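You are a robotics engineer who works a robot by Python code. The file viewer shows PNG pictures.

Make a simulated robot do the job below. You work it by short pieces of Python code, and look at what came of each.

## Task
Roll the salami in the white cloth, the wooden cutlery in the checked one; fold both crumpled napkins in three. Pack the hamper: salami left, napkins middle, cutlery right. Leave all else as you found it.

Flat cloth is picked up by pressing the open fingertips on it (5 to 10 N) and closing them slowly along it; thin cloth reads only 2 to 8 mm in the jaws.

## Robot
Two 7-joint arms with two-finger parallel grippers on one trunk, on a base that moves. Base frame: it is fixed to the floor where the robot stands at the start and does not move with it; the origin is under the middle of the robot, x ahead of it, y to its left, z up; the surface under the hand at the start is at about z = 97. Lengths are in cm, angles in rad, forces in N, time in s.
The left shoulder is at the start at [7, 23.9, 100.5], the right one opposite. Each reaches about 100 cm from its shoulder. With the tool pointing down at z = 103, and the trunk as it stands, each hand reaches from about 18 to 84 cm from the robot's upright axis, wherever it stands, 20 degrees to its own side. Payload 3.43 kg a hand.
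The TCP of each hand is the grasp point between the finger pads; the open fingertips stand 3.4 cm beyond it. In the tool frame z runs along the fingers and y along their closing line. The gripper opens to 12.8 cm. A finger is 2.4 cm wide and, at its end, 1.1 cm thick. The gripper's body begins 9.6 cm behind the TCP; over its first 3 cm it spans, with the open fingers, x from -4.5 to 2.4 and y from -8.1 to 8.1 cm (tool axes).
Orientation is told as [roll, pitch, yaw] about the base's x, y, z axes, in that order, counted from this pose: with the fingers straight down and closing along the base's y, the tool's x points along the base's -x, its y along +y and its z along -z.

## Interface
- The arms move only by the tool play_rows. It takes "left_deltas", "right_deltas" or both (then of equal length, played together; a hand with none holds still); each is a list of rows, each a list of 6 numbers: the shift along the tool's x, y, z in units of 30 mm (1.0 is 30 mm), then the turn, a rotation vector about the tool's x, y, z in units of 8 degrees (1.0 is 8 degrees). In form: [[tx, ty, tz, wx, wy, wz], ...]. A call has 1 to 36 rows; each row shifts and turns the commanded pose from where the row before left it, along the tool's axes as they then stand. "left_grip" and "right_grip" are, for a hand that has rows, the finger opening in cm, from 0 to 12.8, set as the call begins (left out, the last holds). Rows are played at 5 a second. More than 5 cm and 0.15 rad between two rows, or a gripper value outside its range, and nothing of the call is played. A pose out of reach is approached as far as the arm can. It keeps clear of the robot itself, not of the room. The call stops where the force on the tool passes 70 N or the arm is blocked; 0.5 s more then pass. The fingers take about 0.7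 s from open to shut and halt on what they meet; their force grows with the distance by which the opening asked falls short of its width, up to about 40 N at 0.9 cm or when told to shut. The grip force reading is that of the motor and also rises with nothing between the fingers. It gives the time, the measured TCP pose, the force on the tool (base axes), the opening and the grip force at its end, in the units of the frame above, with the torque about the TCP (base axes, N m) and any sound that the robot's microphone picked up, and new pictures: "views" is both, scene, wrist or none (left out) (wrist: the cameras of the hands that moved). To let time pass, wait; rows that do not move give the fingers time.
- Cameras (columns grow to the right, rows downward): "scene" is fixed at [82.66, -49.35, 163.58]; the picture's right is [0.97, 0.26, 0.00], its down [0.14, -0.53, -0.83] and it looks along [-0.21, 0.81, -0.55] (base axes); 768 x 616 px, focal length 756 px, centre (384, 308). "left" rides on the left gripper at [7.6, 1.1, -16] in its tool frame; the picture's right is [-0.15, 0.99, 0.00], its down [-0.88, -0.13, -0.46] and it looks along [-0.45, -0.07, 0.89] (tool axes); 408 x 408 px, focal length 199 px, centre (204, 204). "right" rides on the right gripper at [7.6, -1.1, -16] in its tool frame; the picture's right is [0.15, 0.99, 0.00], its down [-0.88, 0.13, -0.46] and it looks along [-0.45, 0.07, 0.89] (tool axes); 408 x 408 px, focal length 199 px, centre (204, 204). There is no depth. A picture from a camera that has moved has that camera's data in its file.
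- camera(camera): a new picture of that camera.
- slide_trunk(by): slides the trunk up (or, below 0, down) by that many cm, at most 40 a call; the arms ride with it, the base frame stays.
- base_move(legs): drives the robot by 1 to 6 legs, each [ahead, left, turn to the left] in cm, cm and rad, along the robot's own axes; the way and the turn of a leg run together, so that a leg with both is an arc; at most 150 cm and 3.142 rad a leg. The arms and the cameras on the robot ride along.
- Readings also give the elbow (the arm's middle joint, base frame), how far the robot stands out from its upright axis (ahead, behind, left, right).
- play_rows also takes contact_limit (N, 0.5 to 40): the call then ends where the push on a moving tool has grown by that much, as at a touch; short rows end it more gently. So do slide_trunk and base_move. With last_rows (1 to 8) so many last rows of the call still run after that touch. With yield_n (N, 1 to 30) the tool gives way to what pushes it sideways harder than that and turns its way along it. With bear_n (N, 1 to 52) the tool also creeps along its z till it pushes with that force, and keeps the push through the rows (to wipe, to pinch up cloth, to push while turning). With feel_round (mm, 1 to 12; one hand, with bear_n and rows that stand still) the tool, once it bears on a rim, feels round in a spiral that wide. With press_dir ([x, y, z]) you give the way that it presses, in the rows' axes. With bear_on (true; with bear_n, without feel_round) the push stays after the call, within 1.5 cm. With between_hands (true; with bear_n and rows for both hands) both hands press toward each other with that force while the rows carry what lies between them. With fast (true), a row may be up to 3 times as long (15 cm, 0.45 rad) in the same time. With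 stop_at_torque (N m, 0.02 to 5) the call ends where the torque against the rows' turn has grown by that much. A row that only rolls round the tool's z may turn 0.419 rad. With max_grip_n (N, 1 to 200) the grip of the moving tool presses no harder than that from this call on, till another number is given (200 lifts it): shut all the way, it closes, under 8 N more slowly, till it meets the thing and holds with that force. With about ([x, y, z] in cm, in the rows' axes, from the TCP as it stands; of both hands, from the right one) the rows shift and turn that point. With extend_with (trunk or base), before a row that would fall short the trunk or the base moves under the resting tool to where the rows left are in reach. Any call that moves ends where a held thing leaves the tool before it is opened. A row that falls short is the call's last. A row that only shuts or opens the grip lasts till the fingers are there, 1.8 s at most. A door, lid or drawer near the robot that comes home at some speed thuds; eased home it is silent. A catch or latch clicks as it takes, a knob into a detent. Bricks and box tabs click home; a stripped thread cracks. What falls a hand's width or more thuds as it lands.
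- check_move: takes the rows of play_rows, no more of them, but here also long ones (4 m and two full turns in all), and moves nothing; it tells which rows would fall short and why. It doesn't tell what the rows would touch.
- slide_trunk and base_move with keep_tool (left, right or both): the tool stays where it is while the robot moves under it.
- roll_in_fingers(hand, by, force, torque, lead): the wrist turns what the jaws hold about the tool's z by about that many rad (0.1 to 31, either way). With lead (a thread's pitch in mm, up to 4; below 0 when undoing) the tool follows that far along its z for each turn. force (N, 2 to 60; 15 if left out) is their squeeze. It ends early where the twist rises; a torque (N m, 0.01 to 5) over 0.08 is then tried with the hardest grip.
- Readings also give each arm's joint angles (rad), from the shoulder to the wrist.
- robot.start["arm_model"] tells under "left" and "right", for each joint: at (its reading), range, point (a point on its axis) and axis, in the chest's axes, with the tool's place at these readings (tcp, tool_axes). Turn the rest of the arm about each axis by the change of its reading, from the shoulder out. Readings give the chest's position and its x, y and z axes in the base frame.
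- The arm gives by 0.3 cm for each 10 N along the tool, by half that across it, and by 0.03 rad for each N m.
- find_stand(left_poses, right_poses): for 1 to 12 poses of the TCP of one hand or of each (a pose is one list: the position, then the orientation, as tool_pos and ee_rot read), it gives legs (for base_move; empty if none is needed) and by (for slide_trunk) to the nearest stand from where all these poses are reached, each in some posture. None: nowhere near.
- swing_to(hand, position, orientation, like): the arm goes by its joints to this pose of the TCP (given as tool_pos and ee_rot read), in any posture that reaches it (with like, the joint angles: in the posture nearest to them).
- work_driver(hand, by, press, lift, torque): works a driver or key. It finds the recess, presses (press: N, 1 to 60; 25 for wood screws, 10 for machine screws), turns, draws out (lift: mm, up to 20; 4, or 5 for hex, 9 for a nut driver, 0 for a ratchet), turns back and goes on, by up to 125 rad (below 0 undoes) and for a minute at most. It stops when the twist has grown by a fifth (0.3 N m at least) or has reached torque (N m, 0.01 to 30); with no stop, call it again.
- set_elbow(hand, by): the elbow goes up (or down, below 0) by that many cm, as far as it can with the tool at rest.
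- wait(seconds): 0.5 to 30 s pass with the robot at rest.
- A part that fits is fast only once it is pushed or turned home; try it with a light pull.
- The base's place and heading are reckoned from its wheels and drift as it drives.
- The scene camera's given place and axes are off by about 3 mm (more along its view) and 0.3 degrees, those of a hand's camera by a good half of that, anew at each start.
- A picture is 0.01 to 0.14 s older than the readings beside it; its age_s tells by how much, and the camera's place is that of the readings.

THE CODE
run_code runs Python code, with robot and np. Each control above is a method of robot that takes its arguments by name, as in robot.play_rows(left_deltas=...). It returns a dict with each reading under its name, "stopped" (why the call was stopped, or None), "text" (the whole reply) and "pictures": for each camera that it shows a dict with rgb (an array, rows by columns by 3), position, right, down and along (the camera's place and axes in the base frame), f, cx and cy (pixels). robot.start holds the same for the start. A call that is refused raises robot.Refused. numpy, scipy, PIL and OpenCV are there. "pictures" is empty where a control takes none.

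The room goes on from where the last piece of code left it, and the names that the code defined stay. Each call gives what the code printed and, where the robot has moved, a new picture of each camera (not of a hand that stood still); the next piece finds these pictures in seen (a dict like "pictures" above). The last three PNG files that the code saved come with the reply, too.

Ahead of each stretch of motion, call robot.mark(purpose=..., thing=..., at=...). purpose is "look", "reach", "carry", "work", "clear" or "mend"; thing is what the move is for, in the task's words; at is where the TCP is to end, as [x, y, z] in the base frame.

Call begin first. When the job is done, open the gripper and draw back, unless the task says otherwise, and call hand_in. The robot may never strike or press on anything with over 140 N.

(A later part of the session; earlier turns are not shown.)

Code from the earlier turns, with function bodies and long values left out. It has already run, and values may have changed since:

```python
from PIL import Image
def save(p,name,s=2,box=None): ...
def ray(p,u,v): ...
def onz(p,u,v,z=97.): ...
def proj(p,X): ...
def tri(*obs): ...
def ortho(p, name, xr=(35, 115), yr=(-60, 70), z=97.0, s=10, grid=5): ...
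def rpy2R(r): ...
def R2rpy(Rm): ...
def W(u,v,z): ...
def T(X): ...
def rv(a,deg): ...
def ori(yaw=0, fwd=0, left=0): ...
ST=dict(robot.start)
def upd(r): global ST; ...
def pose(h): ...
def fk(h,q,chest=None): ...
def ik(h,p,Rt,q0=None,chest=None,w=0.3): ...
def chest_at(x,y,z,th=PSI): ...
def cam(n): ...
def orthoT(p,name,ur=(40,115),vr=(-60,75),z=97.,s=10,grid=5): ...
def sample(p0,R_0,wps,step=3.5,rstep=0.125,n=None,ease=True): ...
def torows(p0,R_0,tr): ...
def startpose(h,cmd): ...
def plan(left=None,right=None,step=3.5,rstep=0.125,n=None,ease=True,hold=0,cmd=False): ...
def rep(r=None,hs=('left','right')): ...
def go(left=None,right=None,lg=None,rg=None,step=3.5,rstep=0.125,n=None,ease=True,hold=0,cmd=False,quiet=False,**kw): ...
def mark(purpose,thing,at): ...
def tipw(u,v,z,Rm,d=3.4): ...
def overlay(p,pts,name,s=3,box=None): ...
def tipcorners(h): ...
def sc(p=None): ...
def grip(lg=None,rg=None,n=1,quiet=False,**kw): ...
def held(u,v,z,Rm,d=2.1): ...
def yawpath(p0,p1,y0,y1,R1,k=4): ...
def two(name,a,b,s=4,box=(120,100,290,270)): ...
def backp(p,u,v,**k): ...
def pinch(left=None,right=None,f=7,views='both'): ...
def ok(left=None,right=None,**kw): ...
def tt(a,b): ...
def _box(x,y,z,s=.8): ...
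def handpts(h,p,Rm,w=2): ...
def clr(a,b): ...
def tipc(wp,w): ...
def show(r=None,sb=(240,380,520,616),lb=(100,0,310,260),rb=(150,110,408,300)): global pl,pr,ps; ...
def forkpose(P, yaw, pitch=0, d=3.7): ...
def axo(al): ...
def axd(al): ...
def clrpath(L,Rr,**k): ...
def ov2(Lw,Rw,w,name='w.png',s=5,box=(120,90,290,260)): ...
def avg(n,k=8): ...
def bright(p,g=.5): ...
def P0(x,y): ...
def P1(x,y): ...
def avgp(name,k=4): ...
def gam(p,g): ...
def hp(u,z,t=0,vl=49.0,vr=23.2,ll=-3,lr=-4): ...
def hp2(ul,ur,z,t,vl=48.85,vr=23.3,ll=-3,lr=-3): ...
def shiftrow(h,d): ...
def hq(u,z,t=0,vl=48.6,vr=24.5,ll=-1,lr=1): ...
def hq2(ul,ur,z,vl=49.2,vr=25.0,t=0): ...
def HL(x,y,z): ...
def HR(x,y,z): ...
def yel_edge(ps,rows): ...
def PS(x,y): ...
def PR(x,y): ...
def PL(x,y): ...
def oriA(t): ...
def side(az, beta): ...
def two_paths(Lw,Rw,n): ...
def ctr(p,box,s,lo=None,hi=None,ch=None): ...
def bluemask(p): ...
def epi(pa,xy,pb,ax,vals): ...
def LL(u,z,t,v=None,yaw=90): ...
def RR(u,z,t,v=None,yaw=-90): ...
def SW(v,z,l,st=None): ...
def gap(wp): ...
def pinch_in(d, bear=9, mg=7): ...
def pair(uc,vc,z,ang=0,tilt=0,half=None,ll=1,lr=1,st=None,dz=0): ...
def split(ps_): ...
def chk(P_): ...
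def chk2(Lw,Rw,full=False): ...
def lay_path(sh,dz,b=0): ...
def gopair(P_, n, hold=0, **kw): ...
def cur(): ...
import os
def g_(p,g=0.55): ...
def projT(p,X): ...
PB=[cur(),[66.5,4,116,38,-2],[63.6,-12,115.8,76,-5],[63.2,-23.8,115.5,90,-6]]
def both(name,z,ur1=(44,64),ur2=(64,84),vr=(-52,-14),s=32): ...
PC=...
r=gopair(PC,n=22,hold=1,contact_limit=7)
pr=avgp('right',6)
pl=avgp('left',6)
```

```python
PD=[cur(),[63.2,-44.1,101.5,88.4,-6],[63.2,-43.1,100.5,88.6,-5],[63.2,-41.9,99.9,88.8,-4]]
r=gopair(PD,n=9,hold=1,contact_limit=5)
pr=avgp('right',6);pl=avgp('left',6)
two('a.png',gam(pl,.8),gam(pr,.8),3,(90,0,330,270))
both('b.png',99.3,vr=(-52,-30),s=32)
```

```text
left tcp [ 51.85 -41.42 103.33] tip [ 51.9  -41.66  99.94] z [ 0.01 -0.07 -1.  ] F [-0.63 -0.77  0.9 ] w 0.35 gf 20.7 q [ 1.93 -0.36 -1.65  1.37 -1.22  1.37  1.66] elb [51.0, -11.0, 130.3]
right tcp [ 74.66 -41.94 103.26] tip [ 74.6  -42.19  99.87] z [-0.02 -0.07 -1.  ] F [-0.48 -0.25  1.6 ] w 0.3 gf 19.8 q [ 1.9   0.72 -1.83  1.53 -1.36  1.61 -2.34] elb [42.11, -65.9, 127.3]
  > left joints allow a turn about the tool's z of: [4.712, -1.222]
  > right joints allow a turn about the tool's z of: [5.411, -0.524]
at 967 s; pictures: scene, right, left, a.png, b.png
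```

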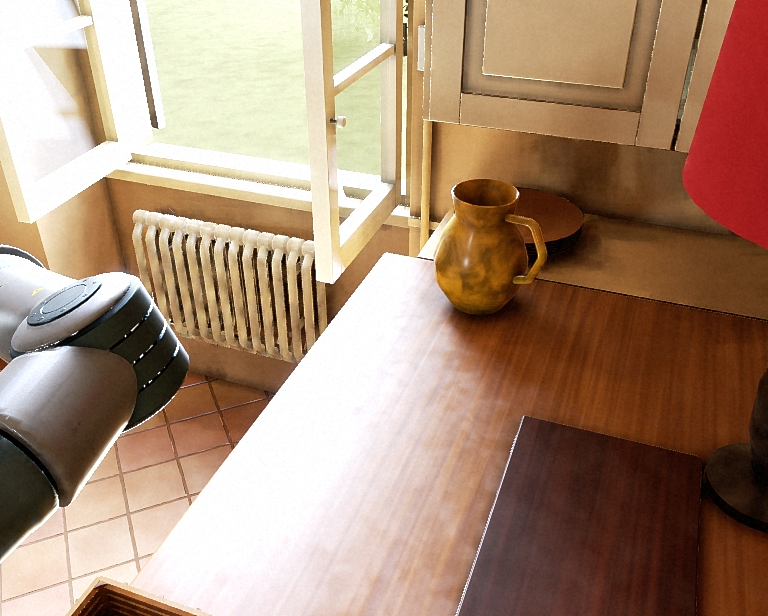

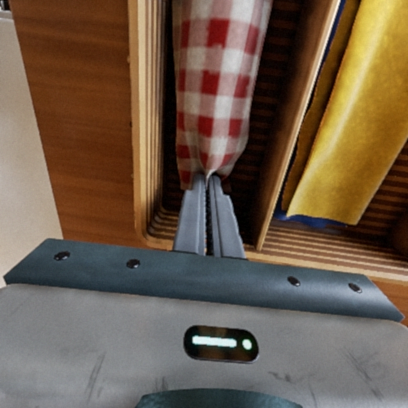

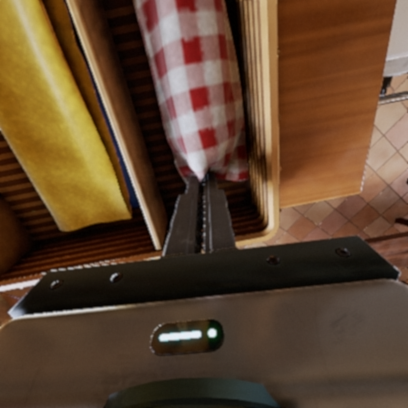

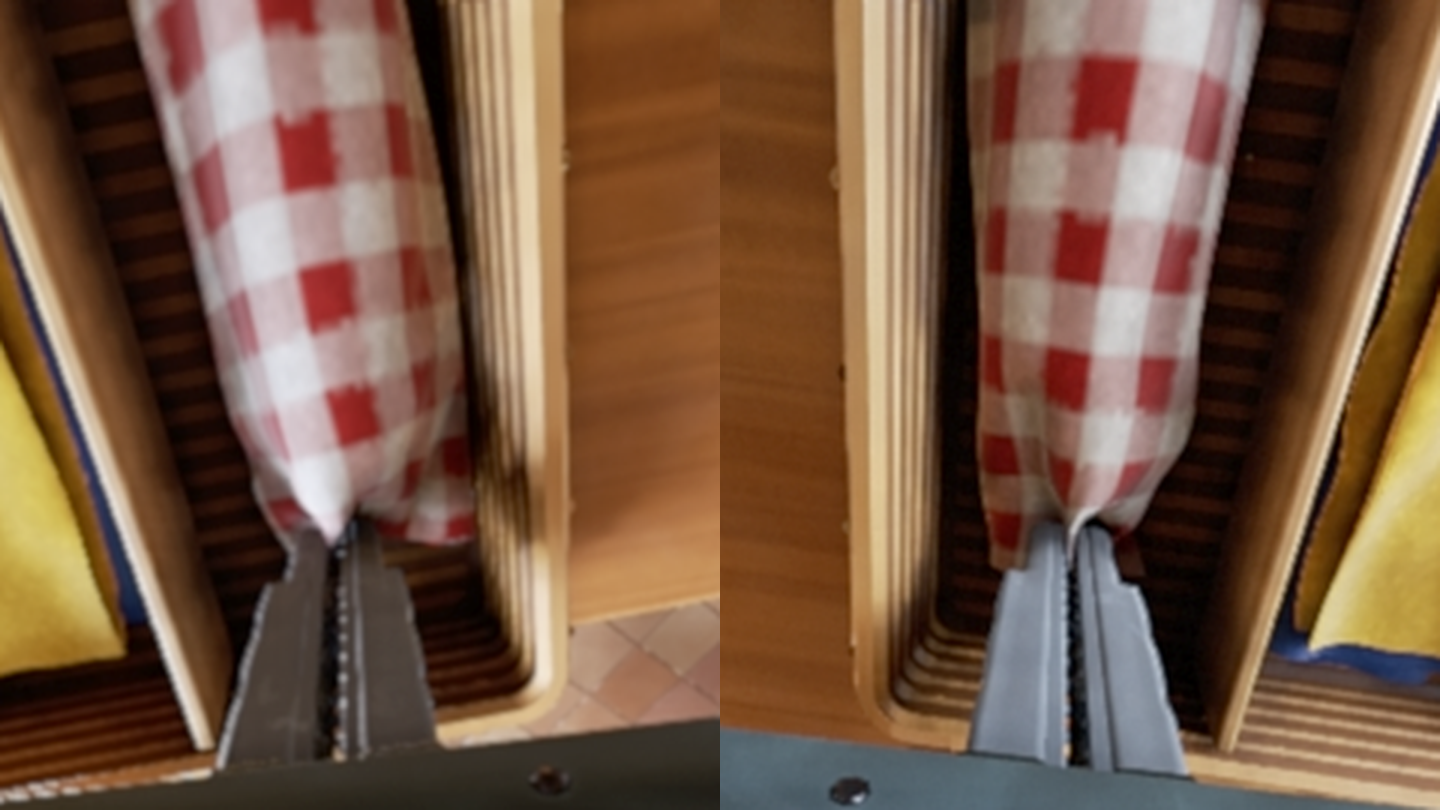

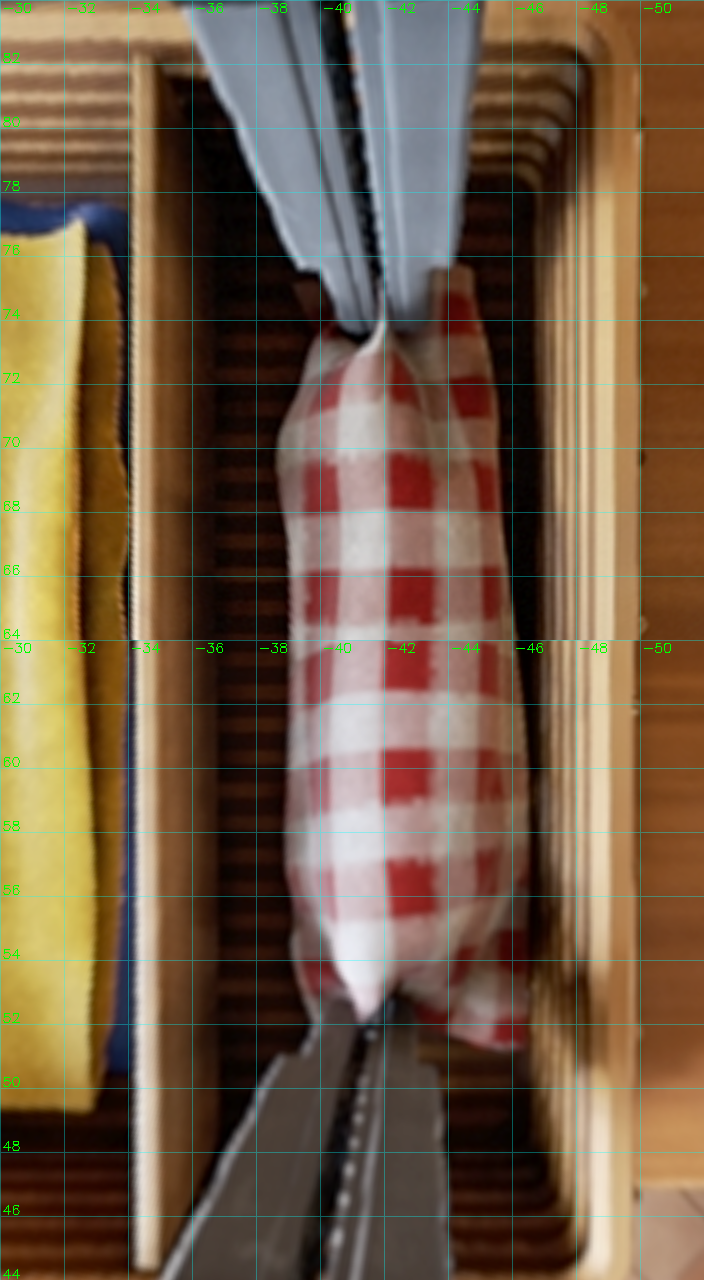

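```python
mark('clear','cutlery roll',pair(63.2,-41.8,104,88.8,-4)[0][0])
c0=cur()
r=gopair([c0,[63.2,-41.9,100.2,88.8,-4],[63.2,-41.8,104.0,88.8,-4]],n=8,hold=1,left_grip=3.4,right_grip=3.4,contact_limit=8)
pr=avgp('right',6);pl=avgp('left',6)
two('a.png',gam(pl,.8),gam(pr,.8),3,(90,0,330,270))
both('b.png',99.3,vr=(-52,-30),s=32)
```

```text
left tcp [ 51.74 -41.35 107.4 ] tip [ 51.78 -41.58 104.01] z [ 0.01 -0.07 -1.  ] F [-0.32  0.17  0.7 ] w 3.46 gf 0.2 q [ 1.98 -0.36 -1.6   1.34 -1.18  1.42  1.65] elb [50.3, -10.7, 132.5]
right tcp [ 74.65 -41.83 107.39] tip [ 74.59 -42.08 104.  ] z [-0.02 -0.07 -1.  ] F [-0.77  0.63  0.6 ] w 3.4 gf 0.0 q [ 1.96  0.7  -1.82  1.5  -1.32  1.66 -2.36] elb [41.9, -65.4, 129.4]
  > left joints allow a turn about the tool's z of: [4.712, -1.222]
  > right joints allow a turn about the tool's z of: [5.585, -0.524]
at 969 s; pictures: scene, right, left, a.png, b.png
```

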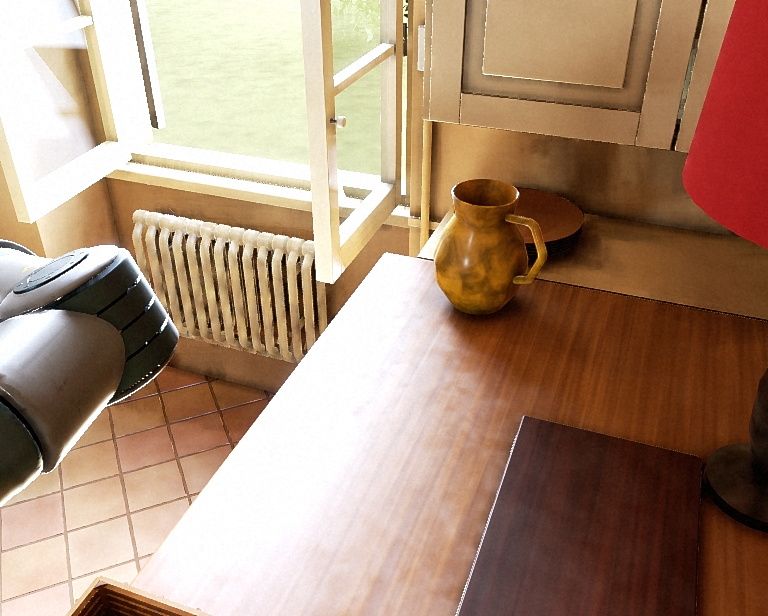

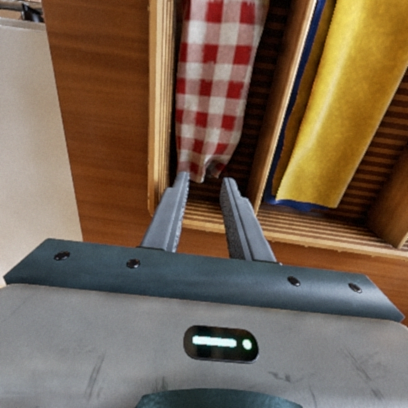

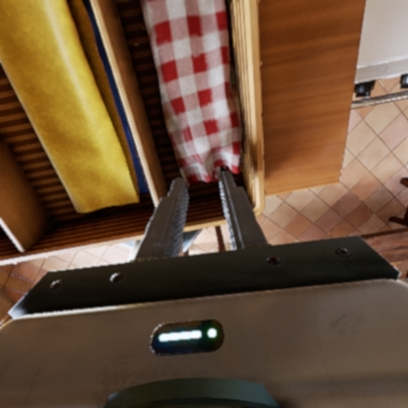

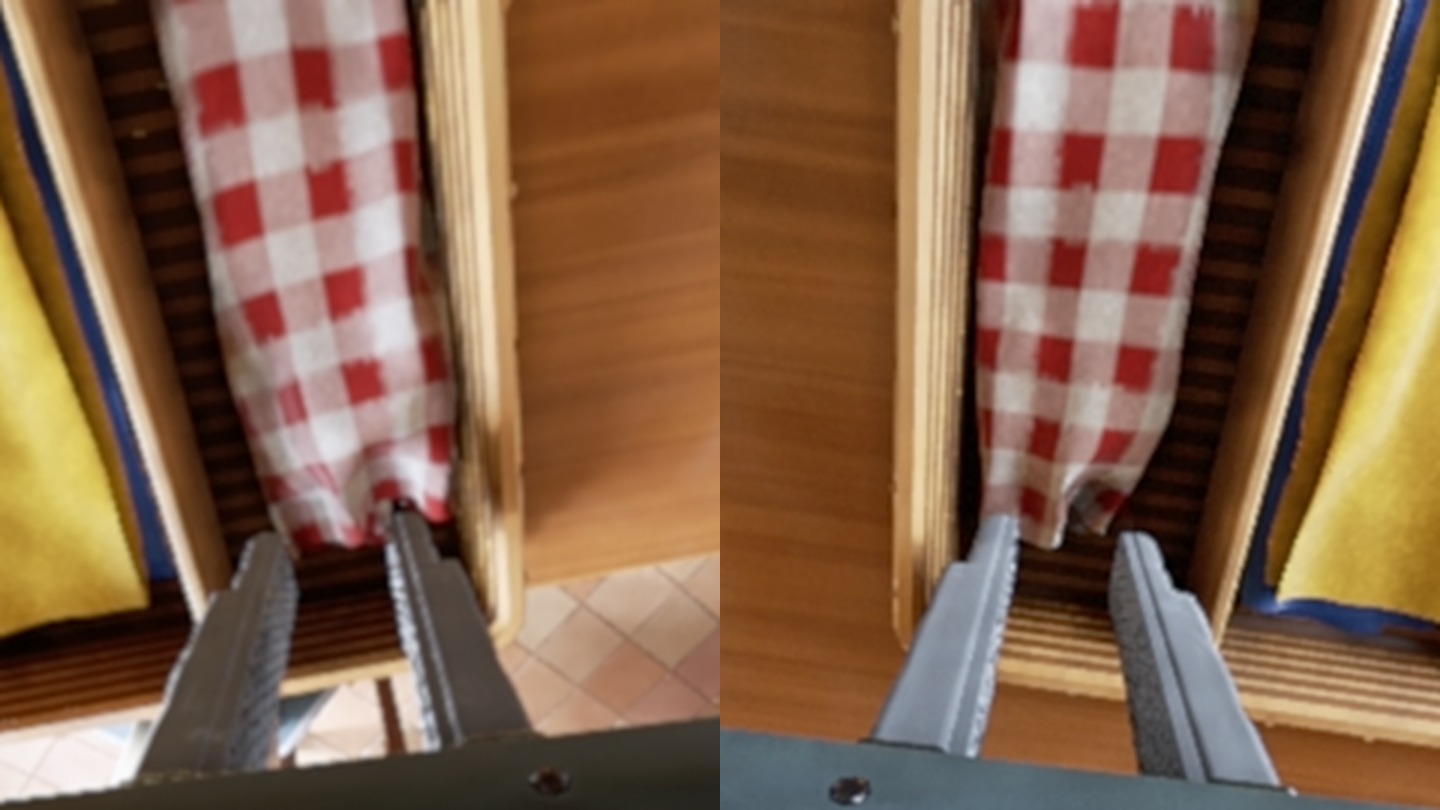

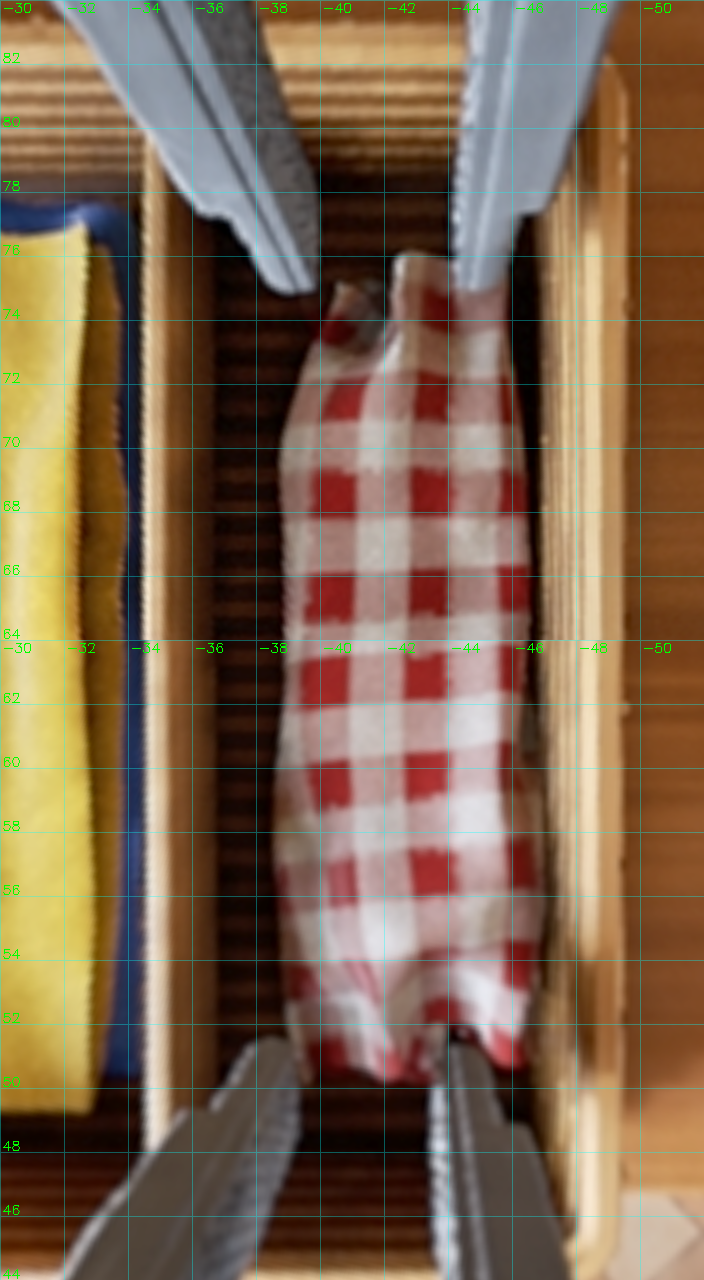

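```python
pr=avgp('right',14);pl=avgp('left',14)
save(gam(pl,.5),'a.png',6,(130,0,280,200))
save(gam(pr,.5),'b.png',6,(140,0,290,200))
```

```text
at 969 s; pictures: a.png, b.png
```

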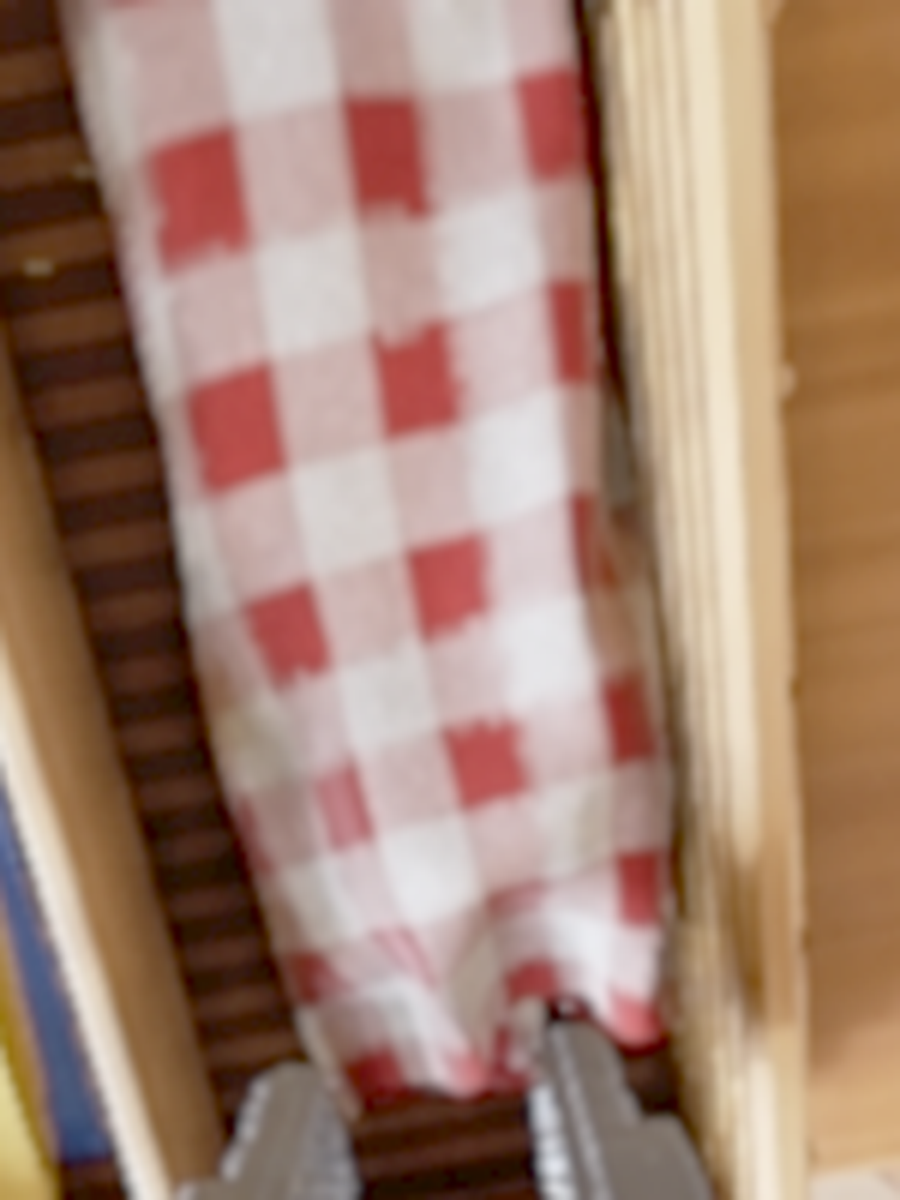

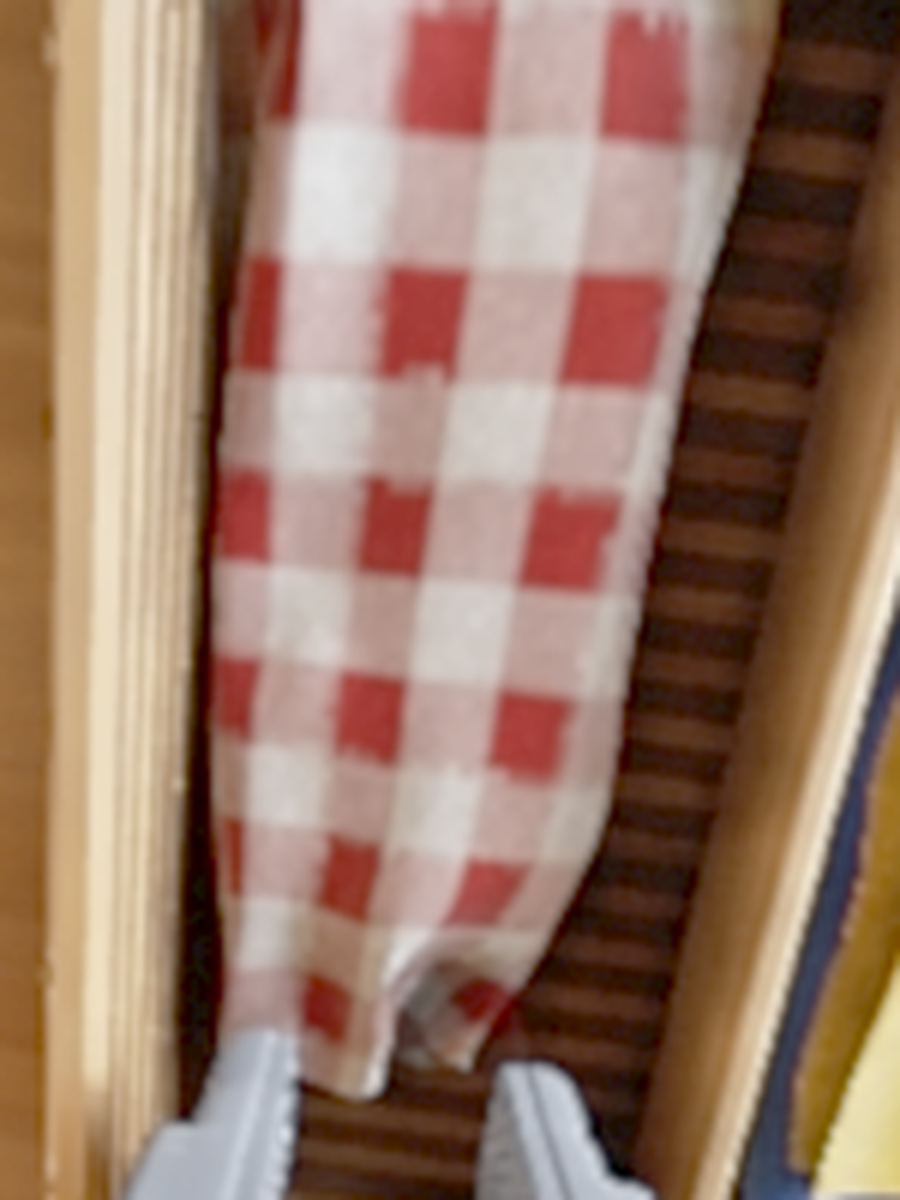

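```python
HALF=11.45
mark('clear','hamper',pair(62,-27,123,88,0,13)[0][0])
L1,R1=pair(63.2,-41,109,88.8,-4)
L2,R2=pair(63,-34,118,88.5,-2,12.3)
L3,R3=pair(62.5,-27.5,123,88,0,13)
if ok([L1,L2,L3],[R1,R2,R3]):
    r=go([L1],[R1],n=3,ease=False,quiet=True)
    r=go([L2,L3],[R2,R3],lg=9,rg=9,n=10)
pr=avgp('right',8);pl=avgp('left',8)
two('a.png',gam(pl,.8),gam(pr,.8),3,(50,0,350,240))
both('b.png',99.3,vr=(-52,-4),s=28)
```

```text
rows 10 t 972.9
left tcp [ 49.51 -27.07 126.38] tip [ 49.57 -27.09 122.98] z [ 0.02 -0.   -1.  ] F [0.18 0.22 0.3 ] w 8.99 gf 0.0 q [ 2.23 -0.07 -1.4   1.49 -0.95  1.72  1.62] elb [49.0, 1.4, 143.2]
right tcp [ 75.48 -27.95 126.42] tip [ 75.43 -27.97 123.02] z [-0.01 -0.   -1.  ] F [-0.61  0.04  0.7 ] w 9.0 gf 0.1 q [ 2.18  0.36 -1.78  1.1  -1.07  1.85 -2.35] elb [44.9, -52.3, 139.8]
  > left joints allow a turn about the tool's z of: [4.712, -2.094]
  > right joints allow a turn about the tool's z of: [5.585, -0.698]
at 973 s; pictures: scene, right, left, a.png, b.png
```

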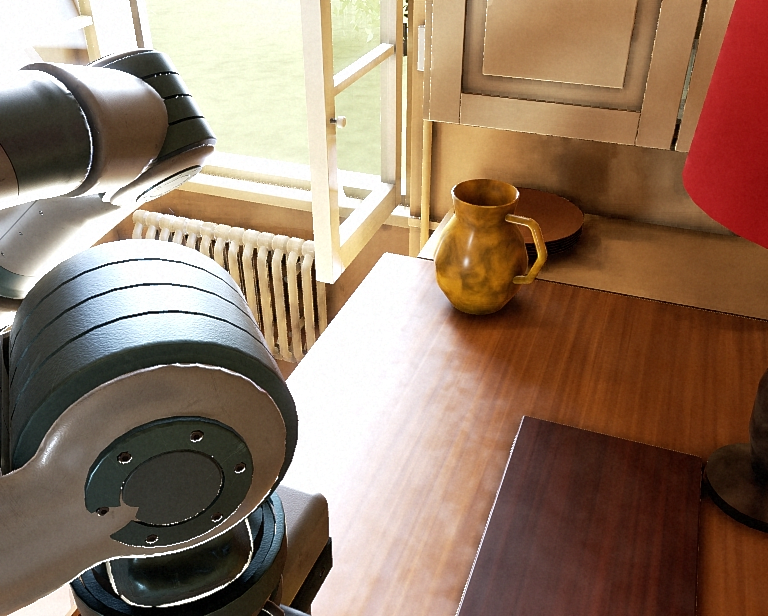

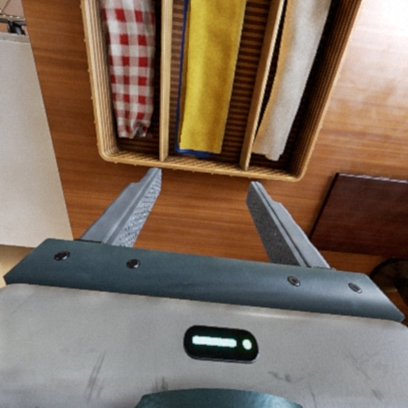

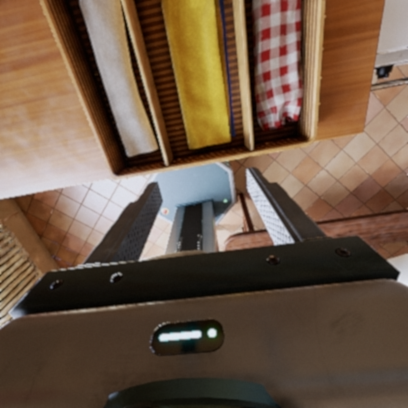

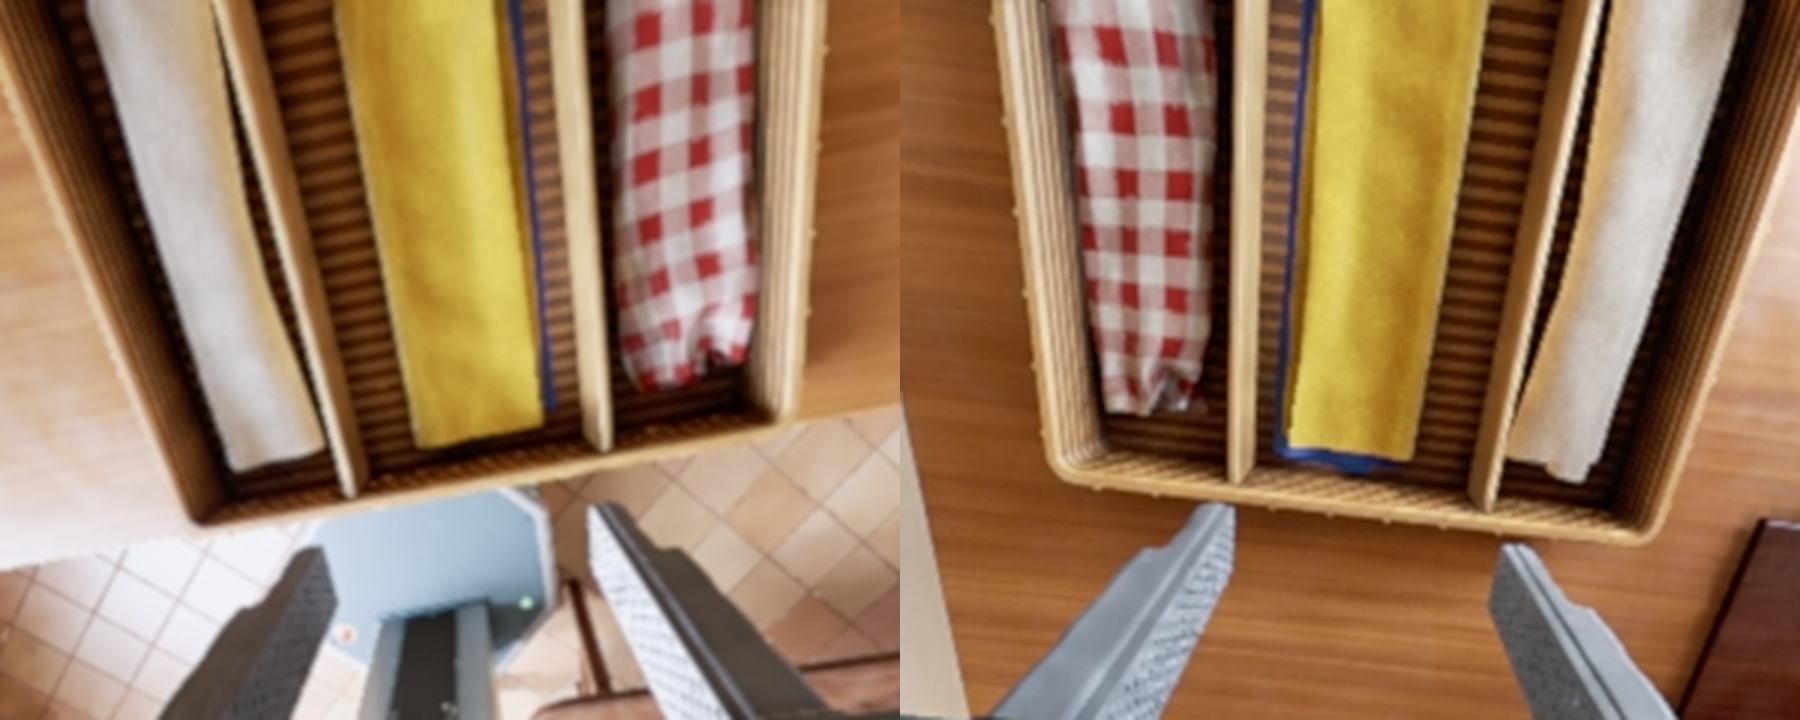

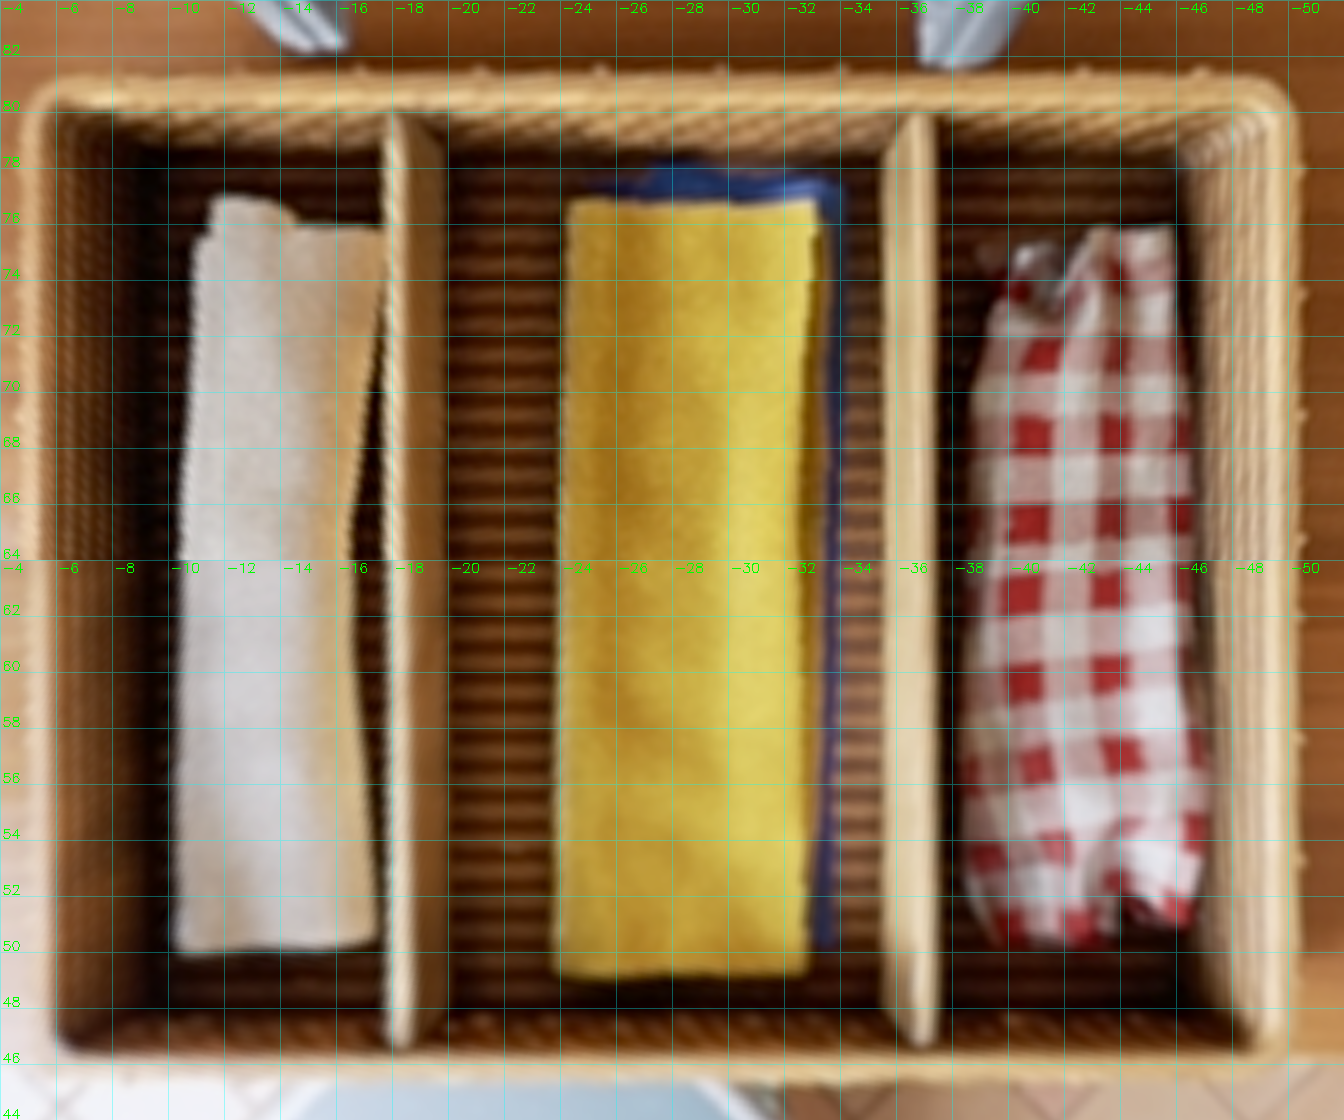

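```python
p0_=robot.start['pictures']['scene'];ps=avgp('scene',4)
two('s.png',p0_,ps,1,(0,0,768,616))
Image.fromarray(((p0_['rgb'].astype(int)+ps['rgb'])//2).astype(np.uint8)).resize((1152,924)).save('a.png')
```

```text
at 973 s; pictures: s.png, a.png
```

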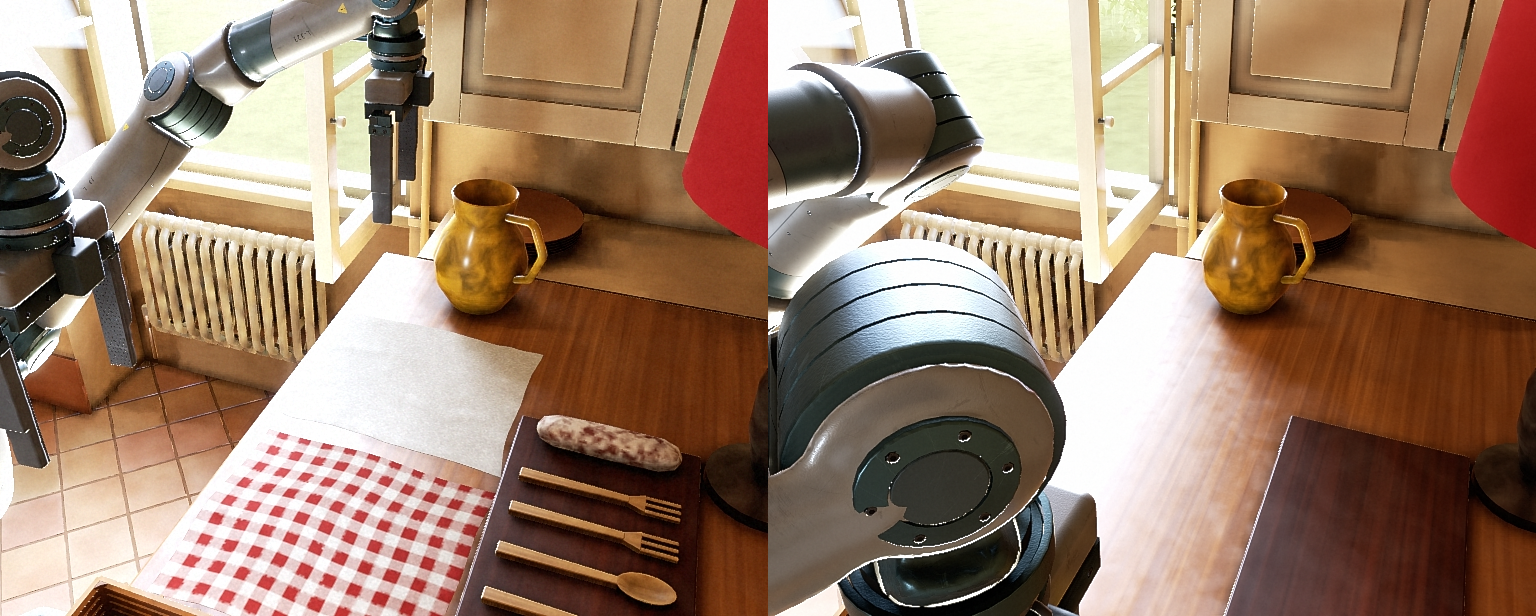

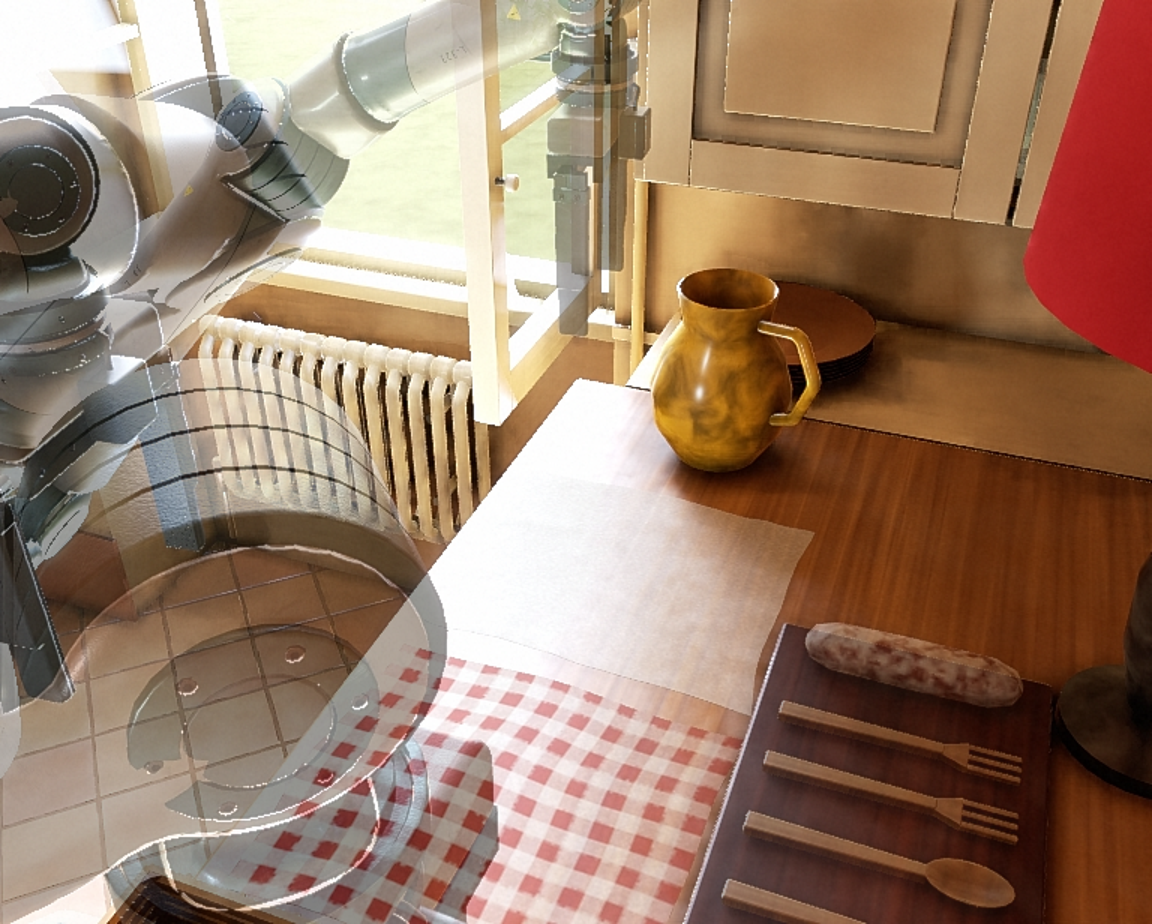

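Request:
hand_in()

```text
Handed in.
```

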